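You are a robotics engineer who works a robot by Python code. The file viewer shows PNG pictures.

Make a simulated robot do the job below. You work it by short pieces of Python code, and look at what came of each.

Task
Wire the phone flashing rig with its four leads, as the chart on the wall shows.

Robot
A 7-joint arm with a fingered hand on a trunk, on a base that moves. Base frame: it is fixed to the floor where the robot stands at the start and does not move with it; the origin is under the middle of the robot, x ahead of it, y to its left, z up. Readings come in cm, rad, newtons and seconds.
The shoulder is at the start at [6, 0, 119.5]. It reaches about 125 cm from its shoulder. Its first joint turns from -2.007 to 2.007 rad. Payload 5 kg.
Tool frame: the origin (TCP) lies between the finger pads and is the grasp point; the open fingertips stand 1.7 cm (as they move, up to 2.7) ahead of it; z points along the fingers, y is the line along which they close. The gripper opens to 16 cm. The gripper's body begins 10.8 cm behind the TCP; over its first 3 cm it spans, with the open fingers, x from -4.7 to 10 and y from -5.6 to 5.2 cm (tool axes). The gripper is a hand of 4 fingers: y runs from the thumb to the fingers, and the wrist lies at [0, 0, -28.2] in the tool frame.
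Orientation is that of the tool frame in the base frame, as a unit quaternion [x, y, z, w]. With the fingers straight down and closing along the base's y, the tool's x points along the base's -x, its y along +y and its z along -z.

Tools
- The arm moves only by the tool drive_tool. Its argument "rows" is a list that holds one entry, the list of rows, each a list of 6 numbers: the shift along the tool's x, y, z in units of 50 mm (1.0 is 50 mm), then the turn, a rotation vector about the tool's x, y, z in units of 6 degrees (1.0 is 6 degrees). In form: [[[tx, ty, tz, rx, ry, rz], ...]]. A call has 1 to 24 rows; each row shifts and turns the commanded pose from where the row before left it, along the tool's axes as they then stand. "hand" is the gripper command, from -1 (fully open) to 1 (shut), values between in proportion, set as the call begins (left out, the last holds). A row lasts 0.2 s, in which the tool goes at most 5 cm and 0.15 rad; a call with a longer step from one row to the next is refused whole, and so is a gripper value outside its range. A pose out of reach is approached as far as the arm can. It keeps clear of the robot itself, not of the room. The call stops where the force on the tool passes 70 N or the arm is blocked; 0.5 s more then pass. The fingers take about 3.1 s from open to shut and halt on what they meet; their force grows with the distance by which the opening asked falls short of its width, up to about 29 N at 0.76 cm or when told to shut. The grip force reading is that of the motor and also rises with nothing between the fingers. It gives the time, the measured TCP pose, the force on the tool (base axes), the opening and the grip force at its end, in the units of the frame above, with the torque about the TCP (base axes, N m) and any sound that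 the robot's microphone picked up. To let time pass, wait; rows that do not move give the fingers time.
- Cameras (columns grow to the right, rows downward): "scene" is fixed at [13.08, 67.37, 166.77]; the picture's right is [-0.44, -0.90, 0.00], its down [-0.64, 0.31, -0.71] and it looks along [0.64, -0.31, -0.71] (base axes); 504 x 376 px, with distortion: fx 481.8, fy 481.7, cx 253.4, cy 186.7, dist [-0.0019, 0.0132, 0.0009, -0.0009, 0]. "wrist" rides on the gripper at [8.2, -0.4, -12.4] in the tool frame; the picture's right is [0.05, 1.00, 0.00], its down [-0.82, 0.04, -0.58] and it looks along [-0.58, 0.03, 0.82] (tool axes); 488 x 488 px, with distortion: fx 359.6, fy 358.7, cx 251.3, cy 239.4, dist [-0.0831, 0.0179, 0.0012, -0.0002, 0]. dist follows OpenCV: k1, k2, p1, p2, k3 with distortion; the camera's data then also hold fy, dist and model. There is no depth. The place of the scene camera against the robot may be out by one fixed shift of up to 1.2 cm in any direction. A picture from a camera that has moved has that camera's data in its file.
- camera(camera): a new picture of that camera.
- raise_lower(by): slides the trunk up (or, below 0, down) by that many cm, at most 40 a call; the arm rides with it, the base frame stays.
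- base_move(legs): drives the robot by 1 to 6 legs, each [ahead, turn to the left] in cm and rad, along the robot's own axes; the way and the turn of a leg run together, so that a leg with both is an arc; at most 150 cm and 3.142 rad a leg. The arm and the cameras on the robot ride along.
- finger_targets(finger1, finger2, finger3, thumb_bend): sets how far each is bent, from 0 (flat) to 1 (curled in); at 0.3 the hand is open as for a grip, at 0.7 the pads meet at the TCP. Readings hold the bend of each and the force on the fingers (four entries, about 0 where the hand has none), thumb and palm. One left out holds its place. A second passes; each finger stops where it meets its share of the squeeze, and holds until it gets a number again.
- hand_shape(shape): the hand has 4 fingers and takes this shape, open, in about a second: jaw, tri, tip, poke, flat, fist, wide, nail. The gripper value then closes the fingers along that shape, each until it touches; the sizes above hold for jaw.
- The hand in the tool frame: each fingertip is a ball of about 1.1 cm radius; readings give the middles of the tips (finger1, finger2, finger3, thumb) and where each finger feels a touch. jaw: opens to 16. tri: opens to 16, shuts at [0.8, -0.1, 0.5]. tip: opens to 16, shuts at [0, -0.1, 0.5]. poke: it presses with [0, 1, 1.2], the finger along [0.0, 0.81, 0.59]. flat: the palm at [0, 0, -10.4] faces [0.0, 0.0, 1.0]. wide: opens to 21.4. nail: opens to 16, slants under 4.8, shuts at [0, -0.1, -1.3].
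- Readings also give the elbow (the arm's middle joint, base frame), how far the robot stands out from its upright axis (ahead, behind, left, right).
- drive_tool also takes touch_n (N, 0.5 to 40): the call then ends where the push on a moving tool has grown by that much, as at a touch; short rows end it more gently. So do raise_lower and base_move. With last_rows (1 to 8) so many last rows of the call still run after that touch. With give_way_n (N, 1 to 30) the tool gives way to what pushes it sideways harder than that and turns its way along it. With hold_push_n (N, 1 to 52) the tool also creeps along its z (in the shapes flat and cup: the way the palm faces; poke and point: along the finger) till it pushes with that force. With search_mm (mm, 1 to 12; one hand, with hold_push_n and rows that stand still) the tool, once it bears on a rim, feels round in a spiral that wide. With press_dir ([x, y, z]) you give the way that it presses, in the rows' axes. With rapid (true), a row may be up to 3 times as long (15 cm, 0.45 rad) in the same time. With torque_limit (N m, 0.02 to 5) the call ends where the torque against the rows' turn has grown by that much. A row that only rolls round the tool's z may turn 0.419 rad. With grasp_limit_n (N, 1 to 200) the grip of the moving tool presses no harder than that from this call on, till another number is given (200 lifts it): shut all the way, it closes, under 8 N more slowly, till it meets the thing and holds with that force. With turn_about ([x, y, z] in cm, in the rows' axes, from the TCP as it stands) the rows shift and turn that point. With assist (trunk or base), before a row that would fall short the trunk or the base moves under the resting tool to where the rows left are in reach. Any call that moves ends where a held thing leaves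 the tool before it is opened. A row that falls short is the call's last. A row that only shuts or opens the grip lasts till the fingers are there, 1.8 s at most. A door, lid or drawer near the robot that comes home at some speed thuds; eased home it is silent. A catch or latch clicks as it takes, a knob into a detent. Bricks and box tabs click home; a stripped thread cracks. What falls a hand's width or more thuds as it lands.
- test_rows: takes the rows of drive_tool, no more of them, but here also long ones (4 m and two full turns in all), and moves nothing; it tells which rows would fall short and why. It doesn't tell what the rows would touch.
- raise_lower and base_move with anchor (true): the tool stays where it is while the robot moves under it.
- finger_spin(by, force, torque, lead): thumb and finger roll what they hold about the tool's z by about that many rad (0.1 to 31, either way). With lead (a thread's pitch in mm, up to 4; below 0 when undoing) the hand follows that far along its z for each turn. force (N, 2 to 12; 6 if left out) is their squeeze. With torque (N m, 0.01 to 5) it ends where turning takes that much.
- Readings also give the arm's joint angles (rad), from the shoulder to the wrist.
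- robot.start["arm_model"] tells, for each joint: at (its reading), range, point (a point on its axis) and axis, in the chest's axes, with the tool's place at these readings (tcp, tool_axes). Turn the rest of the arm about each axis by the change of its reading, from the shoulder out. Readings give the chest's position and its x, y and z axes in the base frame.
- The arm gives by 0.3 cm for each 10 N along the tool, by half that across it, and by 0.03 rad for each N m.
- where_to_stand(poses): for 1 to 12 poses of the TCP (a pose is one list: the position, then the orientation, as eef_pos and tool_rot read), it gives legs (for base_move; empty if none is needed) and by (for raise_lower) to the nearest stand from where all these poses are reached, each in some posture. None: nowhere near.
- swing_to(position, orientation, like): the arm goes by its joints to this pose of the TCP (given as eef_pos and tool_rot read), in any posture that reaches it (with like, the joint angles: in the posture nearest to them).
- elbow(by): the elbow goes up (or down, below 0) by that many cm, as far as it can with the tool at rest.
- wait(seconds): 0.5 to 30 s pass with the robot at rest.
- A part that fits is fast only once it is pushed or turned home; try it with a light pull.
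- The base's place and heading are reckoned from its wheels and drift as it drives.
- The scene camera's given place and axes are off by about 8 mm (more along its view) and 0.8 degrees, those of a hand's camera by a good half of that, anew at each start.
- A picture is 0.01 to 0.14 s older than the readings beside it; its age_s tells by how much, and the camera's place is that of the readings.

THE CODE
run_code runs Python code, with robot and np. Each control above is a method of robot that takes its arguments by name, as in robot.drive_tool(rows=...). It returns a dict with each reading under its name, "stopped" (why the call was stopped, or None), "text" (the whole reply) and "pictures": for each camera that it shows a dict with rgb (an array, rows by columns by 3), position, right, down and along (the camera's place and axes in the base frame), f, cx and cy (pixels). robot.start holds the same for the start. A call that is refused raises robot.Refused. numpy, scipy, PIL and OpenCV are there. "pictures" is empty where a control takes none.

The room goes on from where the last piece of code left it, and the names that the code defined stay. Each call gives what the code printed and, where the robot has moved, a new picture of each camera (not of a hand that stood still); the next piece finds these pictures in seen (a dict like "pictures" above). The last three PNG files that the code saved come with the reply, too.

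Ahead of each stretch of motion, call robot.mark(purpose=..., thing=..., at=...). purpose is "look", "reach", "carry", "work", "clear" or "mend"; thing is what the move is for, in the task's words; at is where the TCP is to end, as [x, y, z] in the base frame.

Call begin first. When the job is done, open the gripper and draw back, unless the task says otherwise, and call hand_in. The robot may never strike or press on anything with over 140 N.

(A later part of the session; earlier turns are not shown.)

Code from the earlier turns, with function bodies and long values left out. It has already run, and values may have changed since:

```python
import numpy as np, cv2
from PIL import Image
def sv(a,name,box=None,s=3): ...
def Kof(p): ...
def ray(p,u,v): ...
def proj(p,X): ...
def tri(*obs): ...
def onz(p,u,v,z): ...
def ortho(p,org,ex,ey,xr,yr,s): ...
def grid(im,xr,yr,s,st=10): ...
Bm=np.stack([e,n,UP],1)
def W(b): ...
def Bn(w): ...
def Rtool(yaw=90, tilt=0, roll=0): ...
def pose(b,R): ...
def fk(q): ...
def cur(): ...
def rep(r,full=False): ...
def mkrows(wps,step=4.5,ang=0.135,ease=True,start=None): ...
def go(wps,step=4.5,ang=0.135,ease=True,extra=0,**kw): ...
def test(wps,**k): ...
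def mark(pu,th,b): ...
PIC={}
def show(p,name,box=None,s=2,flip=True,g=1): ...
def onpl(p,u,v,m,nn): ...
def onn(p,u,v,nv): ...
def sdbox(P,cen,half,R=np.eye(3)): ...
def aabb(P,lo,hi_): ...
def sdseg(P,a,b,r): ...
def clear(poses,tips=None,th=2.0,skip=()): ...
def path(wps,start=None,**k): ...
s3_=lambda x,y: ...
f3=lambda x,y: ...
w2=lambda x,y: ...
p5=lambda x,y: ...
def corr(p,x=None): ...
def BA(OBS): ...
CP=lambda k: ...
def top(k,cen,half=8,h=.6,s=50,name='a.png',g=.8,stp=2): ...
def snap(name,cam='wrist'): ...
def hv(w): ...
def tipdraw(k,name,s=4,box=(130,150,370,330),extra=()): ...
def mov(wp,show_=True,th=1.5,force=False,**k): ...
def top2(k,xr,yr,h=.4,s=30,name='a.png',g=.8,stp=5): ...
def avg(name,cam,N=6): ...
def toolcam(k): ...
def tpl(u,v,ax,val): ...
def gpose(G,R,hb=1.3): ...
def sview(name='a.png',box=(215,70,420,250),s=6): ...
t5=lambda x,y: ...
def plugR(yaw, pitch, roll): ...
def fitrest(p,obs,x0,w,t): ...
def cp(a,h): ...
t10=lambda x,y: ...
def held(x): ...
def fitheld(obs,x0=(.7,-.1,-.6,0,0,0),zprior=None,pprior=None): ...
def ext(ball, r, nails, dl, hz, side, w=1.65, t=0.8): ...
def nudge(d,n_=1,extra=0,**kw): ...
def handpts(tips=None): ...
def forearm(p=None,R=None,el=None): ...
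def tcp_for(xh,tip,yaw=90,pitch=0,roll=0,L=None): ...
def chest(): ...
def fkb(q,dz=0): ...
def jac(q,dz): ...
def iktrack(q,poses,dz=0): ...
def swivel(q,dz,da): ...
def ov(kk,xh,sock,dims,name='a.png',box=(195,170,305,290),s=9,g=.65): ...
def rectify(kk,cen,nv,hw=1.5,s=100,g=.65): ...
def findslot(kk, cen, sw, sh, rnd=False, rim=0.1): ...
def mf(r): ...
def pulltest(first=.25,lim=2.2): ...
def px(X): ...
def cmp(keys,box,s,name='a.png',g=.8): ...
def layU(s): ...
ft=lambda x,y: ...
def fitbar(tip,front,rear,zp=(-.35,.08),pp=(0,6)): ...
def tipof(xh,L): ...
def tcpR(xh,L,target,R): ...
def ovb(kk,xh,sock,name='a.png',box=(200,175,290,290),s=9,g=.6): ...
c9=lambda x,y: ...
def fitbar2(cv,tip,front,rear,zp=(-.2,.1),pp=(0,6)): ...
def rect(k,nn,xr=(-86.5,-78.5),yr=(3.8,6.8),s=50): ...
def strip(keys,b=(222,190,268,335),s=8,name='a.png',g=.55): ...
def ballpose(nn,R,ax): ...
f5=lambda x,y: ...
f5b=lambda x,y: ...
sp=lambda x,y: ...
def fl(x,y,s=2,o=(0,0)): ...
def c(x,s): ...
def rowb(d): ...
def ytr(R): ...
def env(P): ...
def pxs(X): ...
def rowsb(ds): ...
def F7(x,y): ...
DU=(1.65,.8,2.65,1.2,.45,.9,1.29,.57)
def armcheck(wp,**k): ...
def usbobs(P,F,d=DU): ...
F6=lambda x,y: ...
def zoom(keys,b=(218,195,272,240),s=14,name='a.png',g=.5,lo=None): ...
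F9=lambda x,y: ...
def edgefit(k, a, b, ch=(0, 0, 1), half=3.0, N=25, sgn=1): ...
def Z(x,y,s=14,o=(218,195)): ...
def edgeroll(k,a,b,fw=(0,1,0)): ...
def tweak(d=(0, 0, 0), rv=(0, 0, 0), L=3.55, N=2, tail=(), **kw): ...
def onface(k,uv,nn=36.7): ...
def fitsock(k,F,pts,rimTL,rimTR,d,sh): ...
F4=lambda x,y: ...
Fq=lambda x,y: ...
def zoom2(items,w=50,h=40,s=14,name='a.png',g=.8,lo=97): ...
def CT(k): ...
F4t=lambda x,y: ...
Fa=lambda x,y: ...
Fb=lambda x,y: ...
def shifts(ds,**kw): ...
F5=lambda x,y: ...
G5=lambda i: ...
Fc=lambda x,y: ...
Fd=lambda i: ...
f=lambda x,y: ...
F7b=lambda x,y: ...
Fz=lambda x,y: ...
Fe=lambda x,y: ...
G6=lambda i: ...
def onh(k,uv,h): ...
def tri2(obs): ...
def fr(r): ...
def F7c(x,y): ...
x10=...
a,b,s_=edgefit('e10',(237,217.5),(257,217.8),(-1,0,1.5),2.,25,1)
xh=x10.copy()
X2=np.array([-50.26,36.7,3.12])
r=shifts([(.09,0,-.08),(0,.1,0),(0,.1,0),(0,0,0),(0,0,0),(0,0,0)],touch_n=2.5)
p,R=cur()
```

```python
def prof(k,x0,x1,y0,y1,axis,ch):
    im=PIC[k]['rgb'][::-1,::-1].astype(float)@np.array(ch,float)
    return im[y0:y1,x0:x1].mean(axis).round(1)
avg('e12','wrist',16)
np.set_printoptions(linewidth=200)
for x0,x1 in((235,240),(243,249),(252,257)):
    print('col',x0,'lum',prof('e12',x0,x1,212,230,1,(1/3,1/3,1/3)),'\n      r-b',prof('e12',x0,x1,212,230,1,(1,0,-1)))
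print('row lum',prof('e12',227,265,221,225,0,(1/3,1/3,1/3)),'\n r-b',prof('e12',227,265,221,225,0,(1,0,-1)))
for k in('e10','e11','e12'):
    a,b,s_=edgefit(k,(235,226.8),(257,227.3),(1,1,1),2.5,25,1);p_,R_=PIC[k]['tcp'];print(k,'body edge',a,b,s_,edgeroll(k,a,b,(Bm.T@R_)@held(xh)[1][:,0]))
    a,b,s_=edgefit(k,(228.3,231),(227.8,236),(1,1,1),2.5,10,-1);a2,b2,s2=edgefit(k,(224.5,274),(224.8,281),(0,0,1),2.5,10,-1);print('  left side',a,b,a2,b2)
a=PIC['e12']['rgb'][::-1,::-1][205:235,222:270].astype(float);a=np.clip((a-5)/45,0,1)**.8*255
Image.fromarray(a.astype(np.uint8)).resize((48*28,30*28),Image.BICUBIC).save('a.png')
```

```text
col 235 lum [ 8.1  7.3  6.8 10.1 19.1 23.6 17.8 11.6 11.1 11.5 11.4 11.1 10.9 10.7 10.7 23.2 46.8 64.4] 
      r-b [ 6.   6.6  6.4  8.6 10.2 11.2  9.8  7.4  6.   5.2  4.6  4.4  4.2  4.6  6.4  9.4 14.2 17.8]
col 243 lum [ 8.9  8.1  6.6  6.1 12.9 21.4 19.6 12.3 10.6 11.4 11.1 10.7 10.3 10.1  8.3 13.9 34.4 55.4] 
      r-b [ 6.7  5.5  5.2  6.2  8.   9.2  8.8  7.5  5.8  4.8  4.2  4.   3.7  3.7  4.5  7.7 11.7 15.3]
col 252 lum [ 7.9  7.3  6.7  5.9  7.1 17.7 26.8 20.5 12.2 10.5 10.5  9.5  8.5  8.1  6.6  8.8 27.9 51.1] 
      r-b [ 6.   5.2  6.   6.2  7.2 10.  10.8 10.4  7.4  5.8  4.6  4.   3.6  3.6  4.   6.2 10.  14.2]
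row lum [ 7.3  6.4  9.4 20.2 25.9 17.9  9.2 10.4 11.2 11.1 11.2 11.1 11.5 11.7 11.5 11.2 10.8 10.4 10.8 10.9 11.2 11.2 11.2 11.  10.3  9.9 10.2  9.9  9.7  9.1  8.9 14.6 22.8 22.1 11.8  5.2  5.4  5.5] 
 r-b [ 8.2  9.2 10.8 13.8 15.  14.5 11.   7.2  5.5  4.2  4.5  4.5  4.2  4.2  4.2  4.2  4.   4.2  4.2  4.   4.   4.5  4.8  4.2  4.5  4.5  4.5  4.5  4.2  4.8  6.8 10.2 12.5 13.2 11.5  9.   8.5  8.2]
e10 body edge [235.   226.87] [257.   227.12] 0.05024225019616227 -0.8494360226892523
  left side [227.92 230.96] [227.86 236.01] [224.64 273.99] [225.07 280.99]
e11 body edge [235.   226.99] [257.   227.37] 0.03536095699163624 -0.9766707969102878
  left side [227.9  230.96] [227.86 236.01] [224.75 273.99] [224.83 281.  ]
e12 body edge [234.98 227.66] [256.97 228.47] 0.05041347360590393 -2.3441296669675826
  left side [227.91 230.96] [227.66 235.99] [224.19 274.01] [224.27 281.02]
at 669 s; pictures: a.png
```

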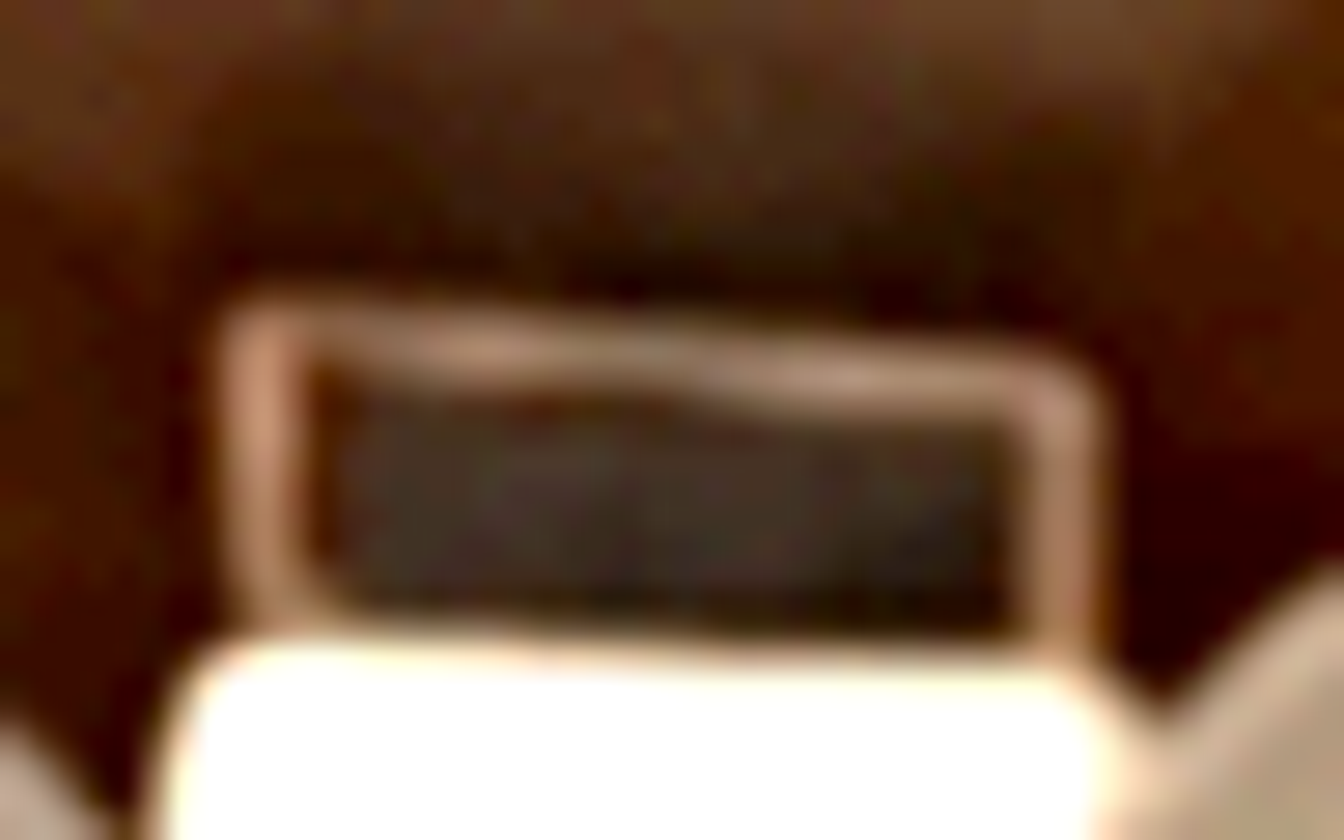

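```python
def depth_of(k,rimTL,rimTR,e0,e1):
    a=onface(k,(487-rimTL[0],487-rimTL[1]));b=onface(k,(487-rimTR[0],487-rimTR[1]));S_=(a+b)/2-[0,0,.37]
    m=(np.array(e0)+np.array(e1))/2;out=[]
    for dh in(-.06,0,.06):
        q=onh(k,(487-m[0],487-m[1]),S_[2]+.4+dh);out.append(round(.9-(36.7-q[1]),2))
    print(k,'slot',S_,'depth if low/centred/high',out)
for k,ry,by in(('e11',(216,216.8),227.2),('e12',(215.7,217.2),228),('c9',(220.5,219.7),231.6),('c10',(220.7,222),232.5),('c11',(226.5,228),237),('c13',(230,231.5),237.5)):
    a,b,s_=edgefit(k,(236,by),(254,by+.3),(0,0,1),3,25,1)
    c_,d_,s2=edgefit(k,(236,ry[0]),(254,ry[1]),(1,0,0),1.8,25,1)
    print(a,b,c_,d_);depth_of(k,c_,d_,a,b)
```

```text
[236.   227.04] [254.   227.27] [236.02 215.47] [254.   216.89]
e11 slot [-50.4   36.7    3.12] depth if low/centred/high [np.float64(0.16), np.float64(0.1), np.float64(0.03)]
[236.01 227.68] [254.   228.39] [236.03 215.39] [254.03 216.81]
e12 slot [-50.29  36.7    3.11] depth if low/centred/high [np.float64(0.11), np.float64(0.04), np.float64(-0.02)]
[236.   231.55] [254.02 230.97] [235.98 220.09] [253.98 219.28]
c9 slot [-55.78  36.7    3.04] depth if low/centred/high [np.float64(0.12), np.float64(0.05), np.float64(-0.02)]
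[236.02 231.6 ] [254.02 231.38] [236.03 220.22] [254.08 220.96]
c10 slot [-55.94  36.7    3.17] depth if low/centred/high [np.float64(0.19), np.float64(0.13), np.float64(0.06)]
[236.01 236.47] [254.01 236.43] [236.05 225.94] [254.08 227.05]
c11 slot [-55.71  36.7    3.12] depth if low/centred/high [np.float64(0.27), np.float64(0.21), np.float64(0.15)]
[236.   237.62] [254.   237.96] [236.06 229.27] [254.11 230.22]
c13 slot [-55.88  36.7    2.84] depth if low/centred/high [np.float64(0.4), np.float64(0.33), np.float64(0.27)]
at 669 s; pictures: none, as the robot has not moved
```

```python
r=shifts([(-.05,0.02,-.06),(0,.08,0),(0,.08,0),(0,0,0),(0,0,0),(0,0,0)],touch_n=2.5);fr(r)
avg('e13','wrist',12)
def dep(k,ry=(215.7,217.2),by=228,xr=(236,254)):
    a,b,s_=edgefit(k,(xr[0],by),(xr[1],by+.5),(1,1,1),3,25,1)
    c_,d_,s2=edgefit(k,(xr[0],ry[0]),(xr[1],ry[1]),(1,0,0),2.2,25,1)
    p_,R_=PIC[k]['tcp'];print(a,b,c_,d_,'roll',edgeroll(k,a,b,(Bm.T@R_)@held(xh)[1][:,0]));depth_of(k,c_,d_,a,b)
dep('e13',(217,218.4),228.5)
strip(['e12','e13'],(200,170,295,305),7,'a.png',.6)
def enh(k,name='b.png',box=(222,205,270,240)):
    a=PIC[k]['rgb'][::-1,::-1][box[1]:box[3],box[0]:box[2]].astype(float);a=np.clip((a-5)/60,0,1)**.7*255
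    Image.fromarray(a.astype(np.uint8)).resize(((box[2]-box[0])*22,(box[3]-box[1])*22),Image.BICUBIC).save(name)
enh('e13')
```

```text
t 670.0 stop stopped in row 4: the force on the tool changed by as much as was asked; the commanded pose now lies on the row's line, as far along as the tool got tcp [-50.11  33.63   3.21] z [-0.08  0.16 -0.98] x [ 0.1  -0.98 -0.16] F [-0.07  0.07  0.8 ] w 12.32 gf 8.1
[0.08, 0.73, 0.12, 0.58] [0.0, 8.4, 0.1, 0.1, 8.3, 0.0] [[3.03, 11.69, -0.8], [0.03, 1.38, -1.08], [-2.96, 11.24, -0.56], [0.03, -1.85, -1.29]] [-0.15, 0.68, -0.05] [0.03, -0.96, -0.07] meanF None
[236.01 228.04] [254.01 228.7 ] [236.13 215.28] [254.13 216.68] roll -2.5983311647198657
e13 slot [-50.33  36.7    2.99] depth if low/centred/high [np.float64(0.08), np.float64(0.01), np.float64(-0.05)]
at 670 s; pictures: scene, wrist, a.png, b.png
```

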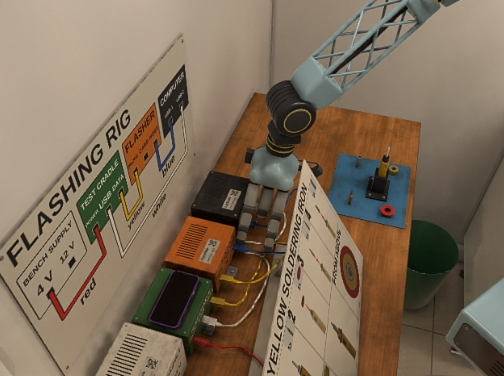

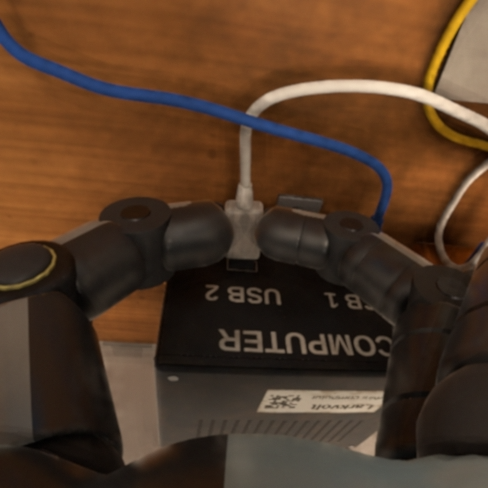

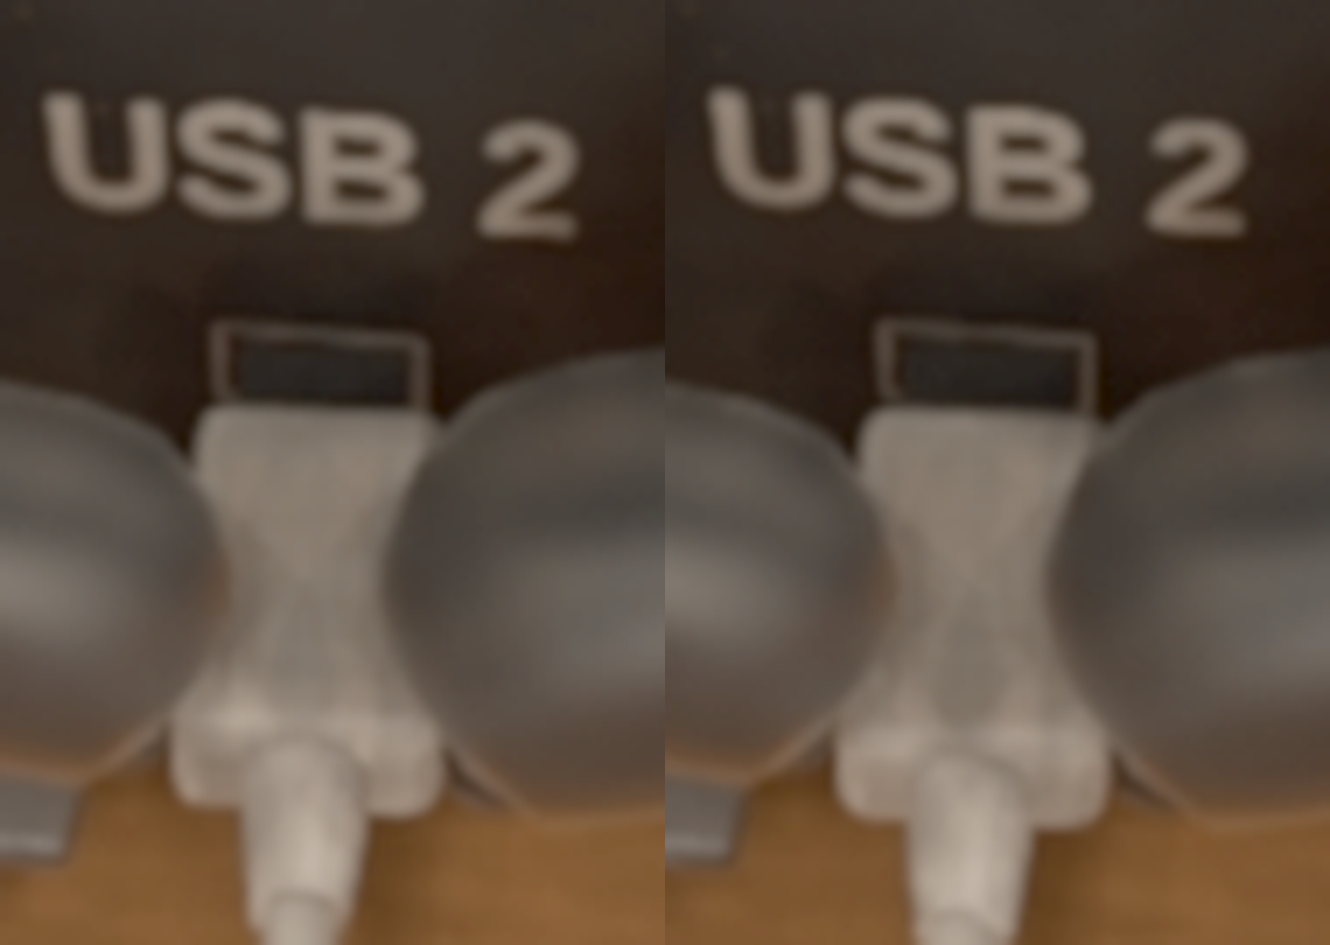

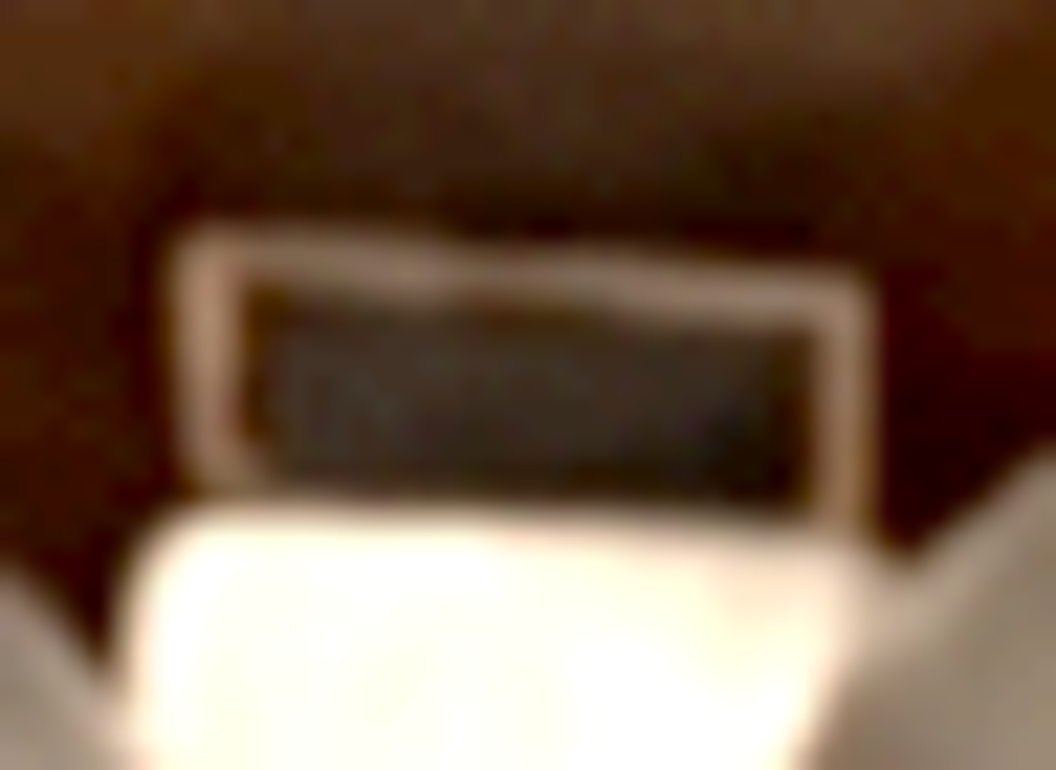

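```python
p,R=cur()
def tp3(b):
    B=[0,.07,.12,.19,.25];Y=[12.55,11.8,11.2,10.2,9.7];Z=[-1.6,-.8,-.5,.2,.35]
    y,z=np.interp(b,B,Y),np.interp(b,B,Z);return np.array([[3,y,z],[0,1.25,-1.06],[-3,y,z],[0,-1.8,-1.25]])
for b in(0,.07,.12,.16,.2,.25):
    print(b,clear([(p,R)],tp3(b),1.2),'| pushed',clear([(p+[0,.45,.05],R)],tp3(b),1.2))
print(p+(Bm.T@R)@tp3(.2)[2])
avg('se13','scene',8);sv(PIC['se13']['rgb'],'a.png',(200,190,310,290),9)
```

```text
0 {'flasher': (0.7, 'f3', 0), 'computer': (0.88, 'f3', 0)} | pushed {'flasher': (0.25, 'f3', 0), 'computer': (0.47, 'f3', 0), 'pUSB1': (1.14, 'f2', 0)}
0.07 {'flasher': (0.49, 'f3', 0), 'computer': (0.66, 'f3', 0), 'pHOST': (0.64, 'f3', 0)} | pushed {'flasher': (0.04, 'f3', 0), 'computer': (0.21, 'f3', 0), 'pHOST': (0.69, 'f3', 0), 'pUSB1': (1.14, 'f2', 0)}
0.12 {'flasher': (0.38, 'f3', 0), 'computer': (0.53, 'f3', 0), 'pHOST': (0.41, 'f3', 0)} | pushed {'flasher': (-0.07, 'f3', 0), 'computer': (0.08, 'f3', 0), 'pHOST': (0.46, 'f3', 0), 'pUSB1': (1.14, 'f2', 0)}
0.16 {'flasher': (0.25, 'f3', 0), 'computer': (0.39, 'f3', 0), 'pHOST': (0.35, 'f3', 0)} | pushed {'flasher': (-0.2, 'f3', 0), 'computer': (-0.05, 'f3', 0), 'pHOST': (0.39, 'f3', 0), 'pUSB1': (1.14, 'f2', 0)}
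0.2 {'flasher': (0.14, 'f3', 0), 'computer': (0.27, 'f3', 0), 'pHOST': (0.58, 'f3', 0)} | pushed {'flasher': (-0.31, 'f3', 0), 'computer': (-0.16, 'f3', 0), 'pHOST': (0.6, 'f3', 0), 'pUSB1': (1.14, 'f2', 0)}
0.25 {'flasher': (0.15, 'f3', 0), 'computer': (0.15, 'f3', 0), 'pHOST': (0.92, 'f3', 0)} | pushed {'flasher': (-0.25, 'f3', 0), 'computer': (-0.3, 'f3', 0), 'pHOST': (0.93, 'f3', 0), 'pUSB1': (1.14, 'f2', 0)}
[-60.47  35.46   4.06]
at 670 s; pictures: a.png
```

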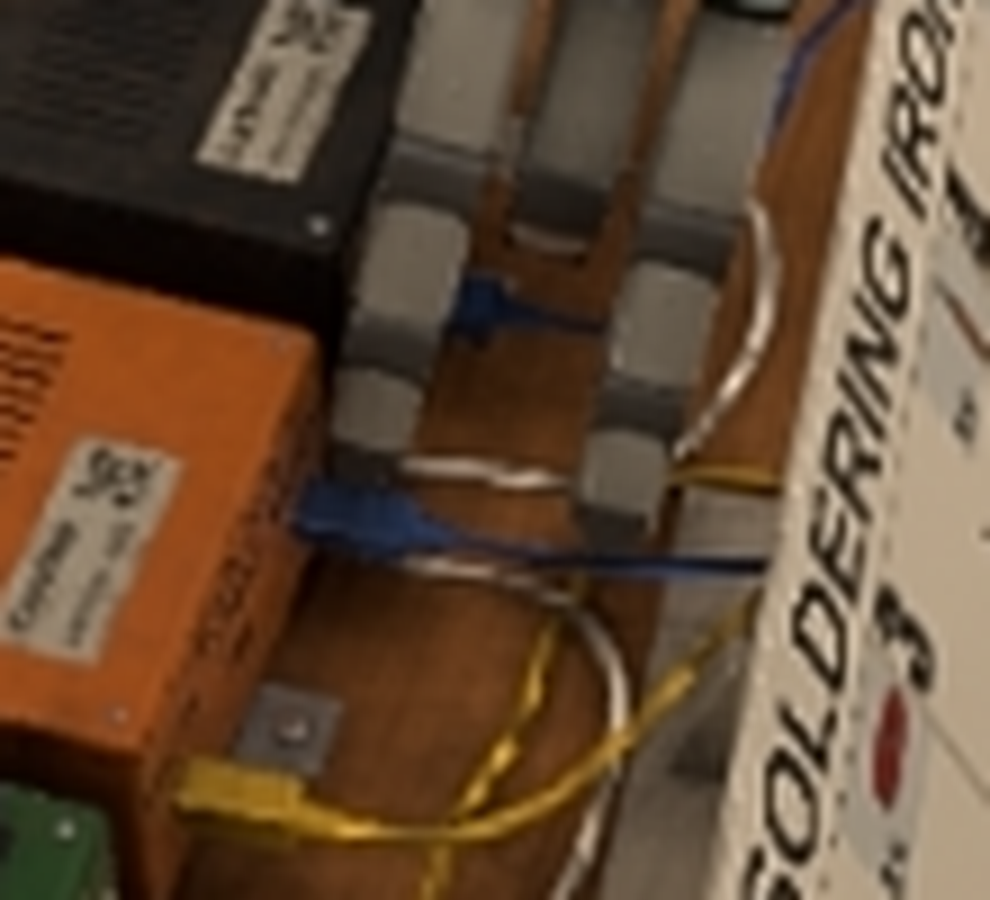

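```python
r=tweak((0,0,.06),(0,0,1.2),N=2,tail=[(0,0,0)],hand=1,grasp_limit_n=23);fr(r)
r=rep(robot.finger_targets(finger1=0,finger3=0));fr(r)
avg('e14','wrist',12);print(ytr(cur()[1]))
dep('e14',(216,217.4),229)
strip(['e13','e14'],(200,170,295,305),7,'a.png',.6);enh('e14')
p,R=cur();print(clear([(p,R)],None,1.2),clear([(p+[0,.45,0],R)],None,1.2))
```

```text
t 671.0 stop None tcp [-50.11  33.57   3.19] z [-0.08  0.16 -0.98] x [ 0.12 -0.98 -0.16] F [-0.7  -1.74 -0.7 ] w 0.39 gf 23.1
[0.16, 0.73, 0.15, 0.59] [0.0, 21.3, 0.0, 0.0, 20.9, 0.1] [[3.01, 10.75, -0.24], [0.03, 1.38, -1.08], [-2.94, 10.81, -0.24], [0.03, -1.85, -1.29]] [-0.17, 0.56, -0.18] [0.03, -1.03, -0.11] meanF None
t 672.2 stop None tcp [-50.09  33.57   3.19] z [-0.08  0.16 -0.98] x [ 0.12 -0.98 -0.16] F [-0.45 -2.46  0.8 ] w 12.85 gf 21.2
[0.02, 0.73, 0.02, 0.59] [0.1, 21.6, 0.0, 0.0, 20.8, 0.1] [[2.94, 12.15, -1.36], [0.03, 1.38, -1.08], [-3.04, 12.51, -1.48], [0.03, -1.85, -1.29]] [-0.1, 0.6, -0.13] [0.04, -1.04, -0.13] meanF [-0.23 -1.37  0.67]
[97.54  9.44  3.26]
[236.03 228.01] [254.01 229.19] [236.07 215.15] [254.05 216.81] roll -4.6194400864182485
e14 slot [-50.28  36.7    2.96] depth if low/centred/high [np.float64(0.05), np.float64(-0.01), np.float64(-0.08)]
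{'flasher': (0.92, 'f3', 0), 'computer': (1.02, 'f3', 0)} {'flasher': (0.47, 'f3', 0), 'computer': (0.58, 'f3', 0), 'pUSB1': (1.1, 'f2', 0)}
at 672 s; pictures: scene, wrist, a.png, b.png
```

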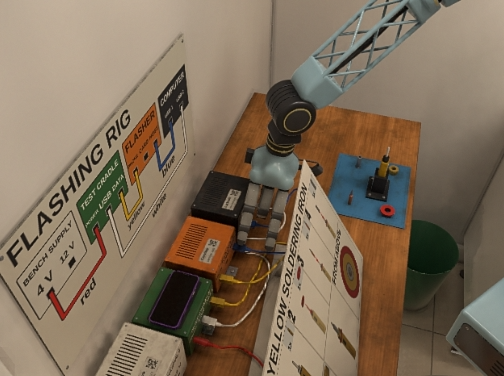

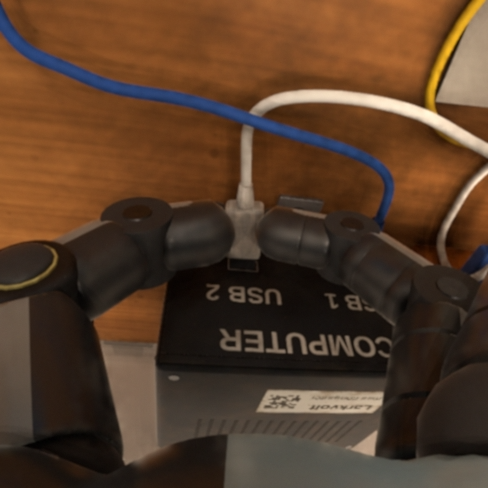

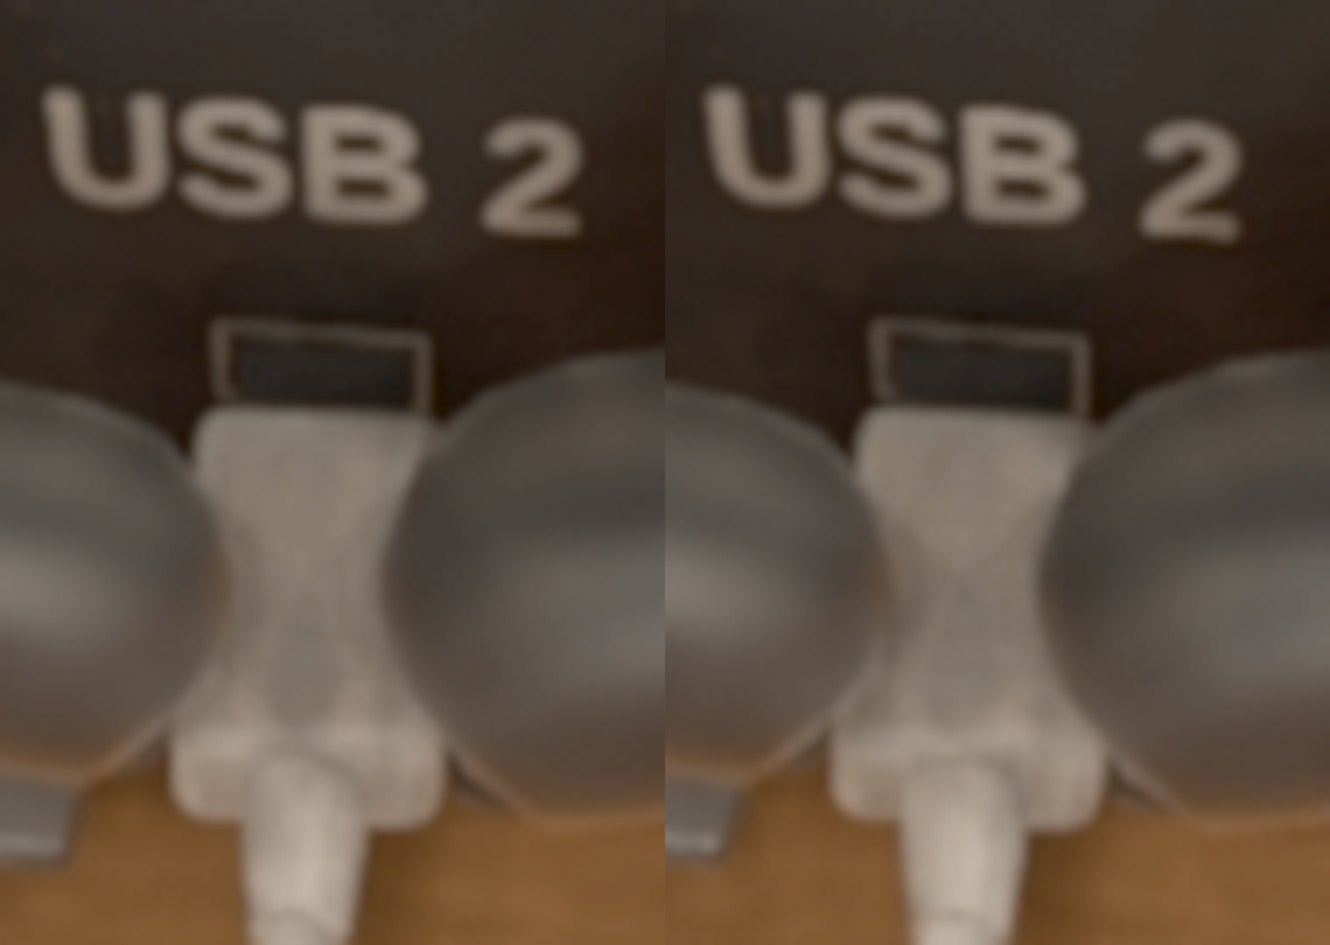

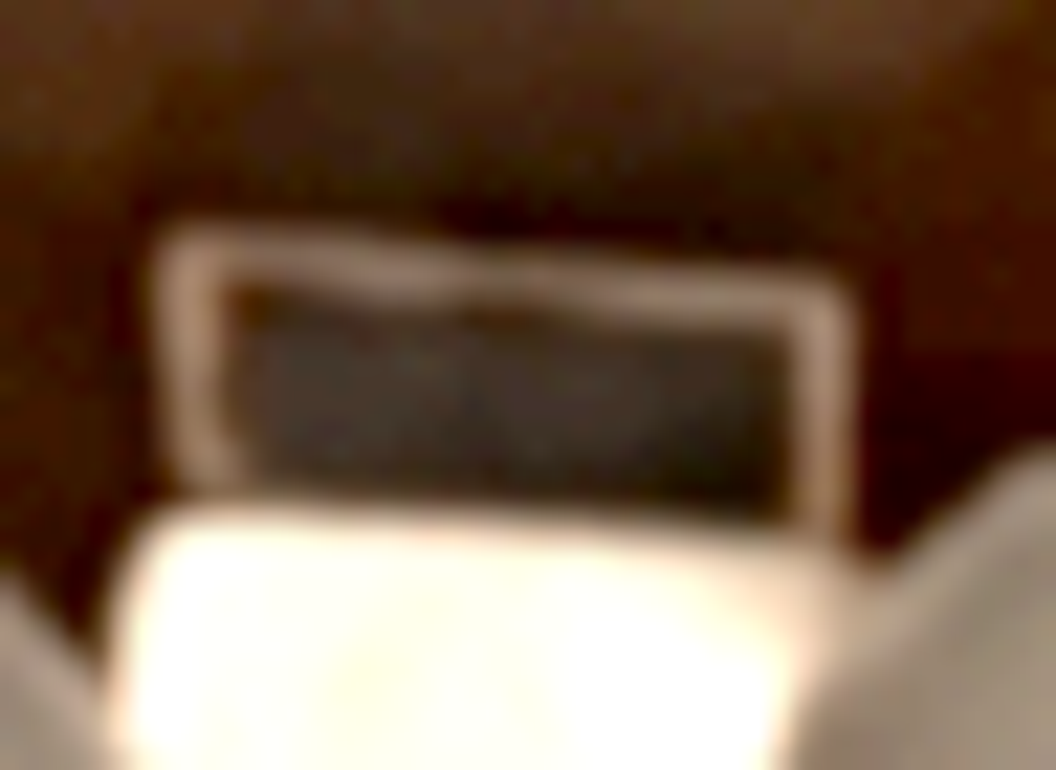

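```python
def F7d(x,y): return (487-(200+(x-665+.5)/7-.5),487-(170+(y+.5)/7-.5))
pts_={'fTL':(862,407),'rBL':(829,822),'rBR':(1106,835),'rTL':(826,728),'rTR':(1110,741)}
x14=fitheld(usbobs(dict(pts_,tTL=(899,337),tTR=(1072,348)),F7d),xh,(0.25,.04))
p,R=cur();Rb=(Bm.T@R)@held(x14)[1];print('tip',p+(Bm.T@R)@tipof(x14,3.55),'yaw',np.degrees(np.arctan2(Rb[1,0],Rb[0,0])),'pitch',np.degrees(np.arcsin(Rb[2,0])),'roll',np.degrees(np.arcsin(Rb[2,1])))
S_,o__,R__=fitsock('e14',F7d,pts_,(871,316),(1090,334),DU,.57)
print(onface('e14',F7d(871,316)),onface('e14',F7d(1090,334)))
ov('e14',x14,X2,DU,'a.png',box=(190,170,310,300),s=7)
```

```text
held [ 0.6  -0.23  0.17  0.21 -7.65  0.36] sd [0.03 0.01 0.04 0.38 0.54 1.07] rms 0.5338878592800551
tip [-50.28  36.55   3.03] yaw 97.64752632109781 pitch 1.7954992837188566 roll 3.584226521705899
slot [-50.3   36.7    2.93] yaw,pitch,gap [97.65  2.65  0.87  0.03  0.  ] rear [-49.8   33.21   2.78] rms 0.9448909272666276
[-51.05  36.7    3.32] [-49.55  36.7    3.33]
at 672 s; pictures: a.png
```

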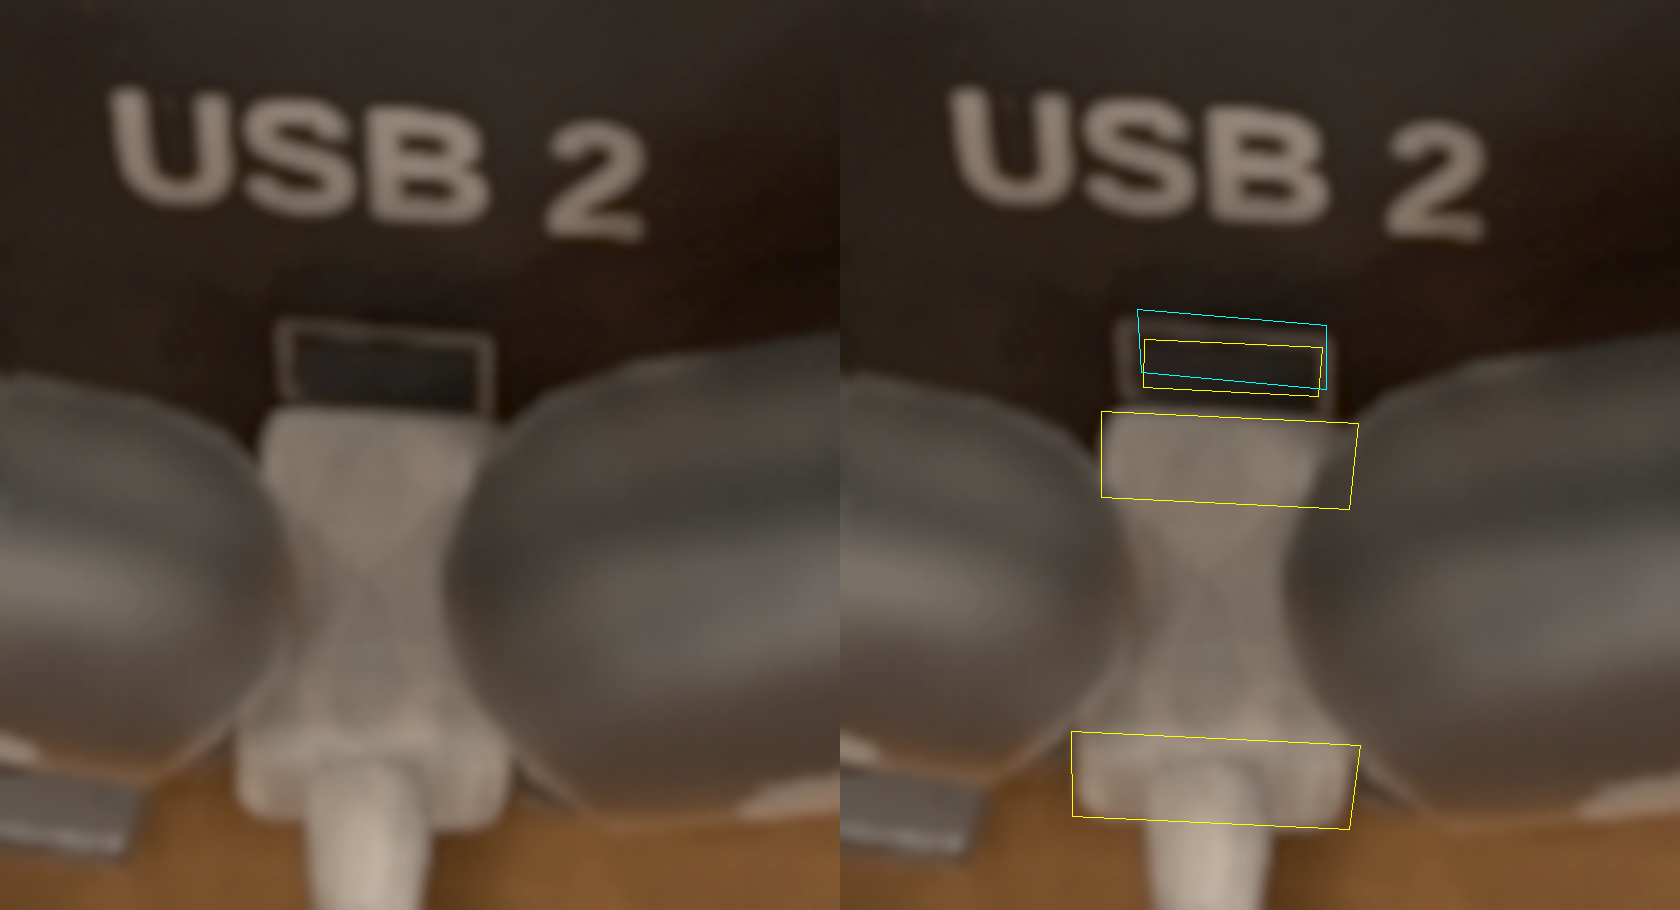

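```python
xh=x14.copy()
rows_ok=clear([(cur()[0]+[0,.45,.1],Rtool(96.5,8,-.6))],None,1.2);print(rows_ok)
r=tweak((0,-.02,.04),(-1.3,-3.8,-1.0),N=3,tail=[(0,.1,0),(0,.1,0),(0,0,0),(0,0,0),(0,0,0)],touch_n=4);fr(r)
avg('e15','wrist',12);print(ytr(cur()[1]))
strip(['e14','e15'],(200,170,295,305),7,'a.png',.6);enh('e15')
dep('e15',(216.5,218.6),229)
```

```text
{'flasher': (0.21, 'f3', 0), 'computer': (0.33, 'f3', 0), 'pHOST': (0.52, 'f3', 0), 'pUSB1': (0.89, 'f2', 0)}
t 674.1 stop stopped in row 7: the force on the tool changed by as much as was asked; the commanded pose now lies on the row's line, as far along as the tool got tcp [-50.16  33.69   3.4 ] z [-0.01  0.13 -0.99] x [ 0.11 -0.98 -0.13] F [ 0.56 -1.93  0.4 ] w 12.82 gf 21.1
[0.03, 0.73, 0.0, 0.59] [0.1, 20.9, 0.0, 0.0, 21.0, 0.0] [[3.01, 12.16, -1.17], [0.03, 1.38, -1.08], [-3.04, 12.74, -1.68], [0.0, -1.75, -1.16]] [-0.04, 0.58, -0.11] [-0.12, -1.01, 0.02] meanF [ 0.17 -3.24 -2.01]
[96.52  7.64 -0.4 ]
[236.01 228.54] [253.99 229.86] [235.99 216.55] [253.96 218.93] roll -2.0921612189017376
e15 slot [-50.37  36.7    2.92] depth if low/centred/high [np.float64(0.17), np.float64(0.11), np.float64(0.04)]
at 674 s; pictures: scene, wrist, a.png, b.png
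```

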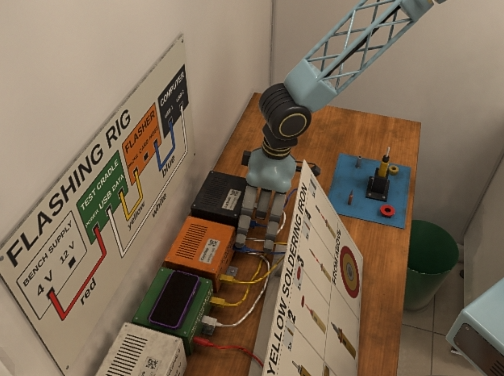

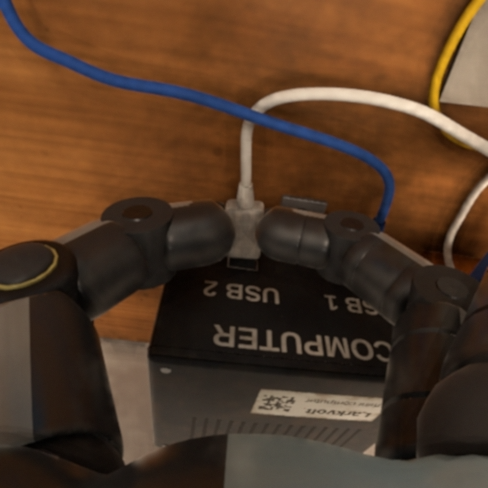

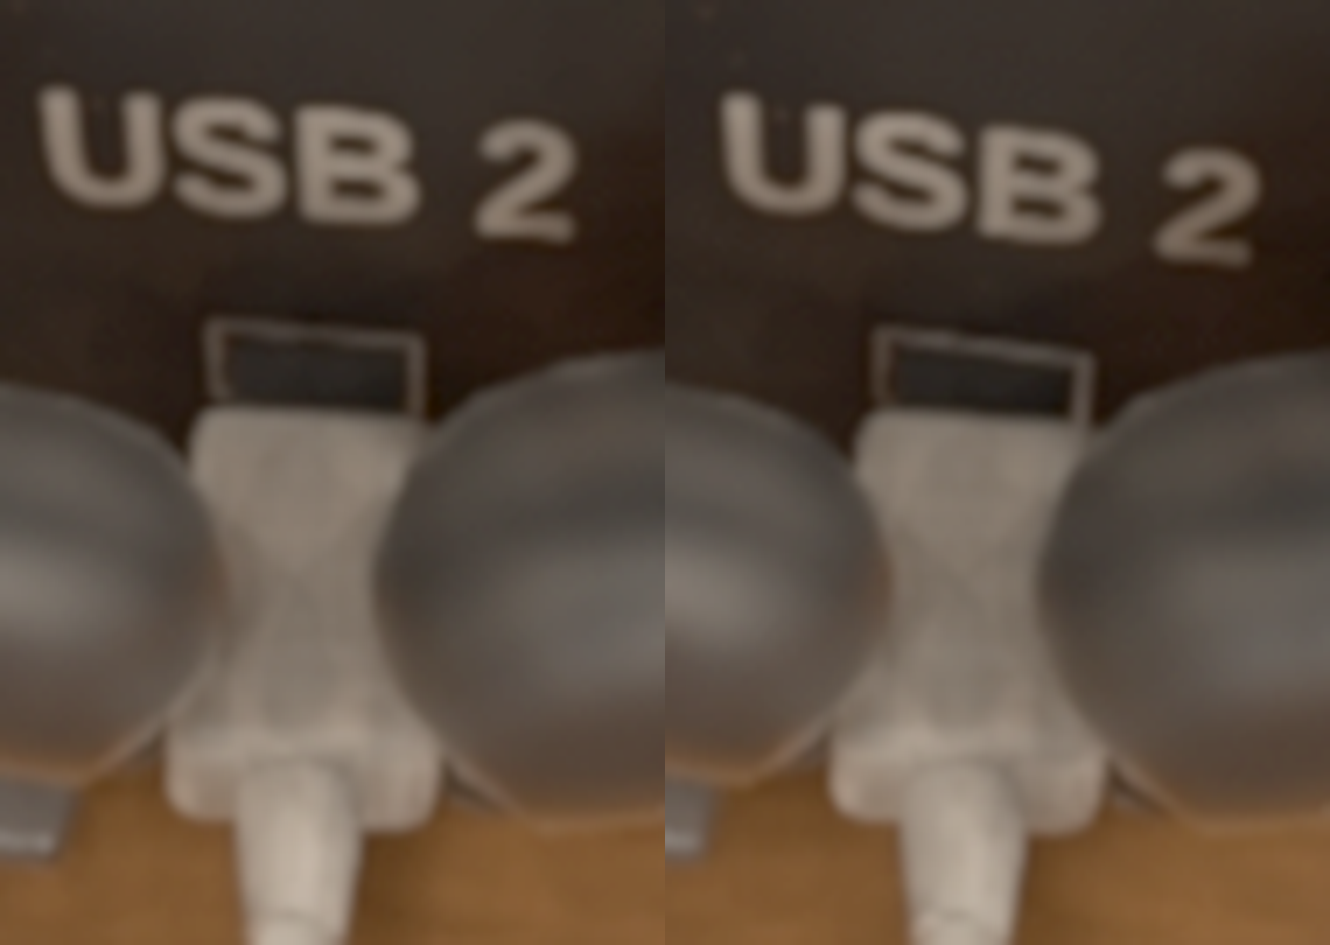

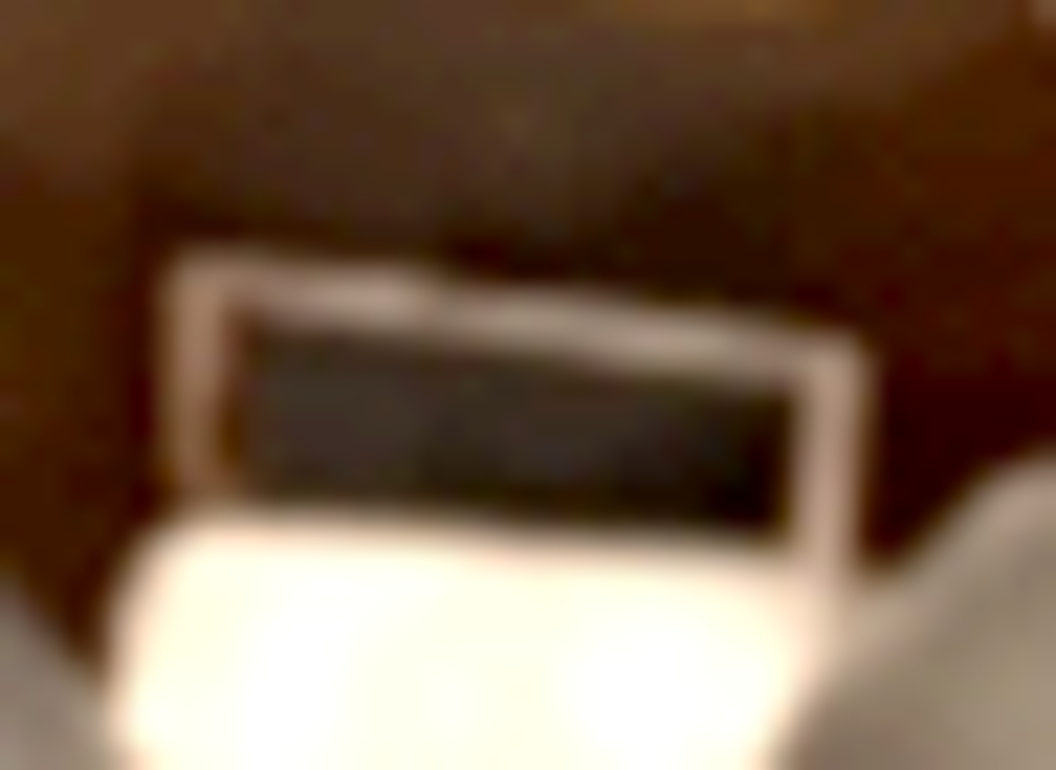

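```python
r=shifts([(-.01,0,-.07),(0,.1,0),(0,.1,0),(0,.1,0),(0,.1,0),(0,0,0),(0,0,0),(0,0,0)],touch_n=6);fr(r)
avg('e16','wrist',12);print(ytr(cur()[1]))
strip(['e15','e16'],(200,170,295,305),7,'a.png',.6);enh('e16')
p,R=cur();print(clear([(p,R)],None,1.2))
```

```text
t 675.9 stop stopped in row 6: the force on the tool changed by as much as was asked; the commanded pose now lies on the row's line, as far along as the tool got tcp [-50.12  33.87   3.21] z [-0.01  0.13 -0.99] x [ 0.11 -0.98 -0.13] F [ 0.39 -1.01 -0.6 ] w 12.82 gf 21.4
[0.03, 0.73, 0.0, 0.59] [0.0, 21.3, 0.0, 0.0, 21.3, 0.1] [[3.01, 12.16, -1.17], [0.03, 1.38, -1.08], [-3.04, 12.74, -1.68], [0.0, -1.75, -1.16]] [-0.16, 0.56, -0.11] [-0.05, -1.03, -0.02] meanF None
[96.52  7.64 -0.4 ]
{'flasher': (0.4, 'f3', 0), 'computer': (0.52, 'f3', 0), 'pHOST': (0.66, 'f3', 0), 'pUSB1': (0.88, 'f2', 0)}
at 676 s; pictures: scene, wrist, a.png, b.png
```

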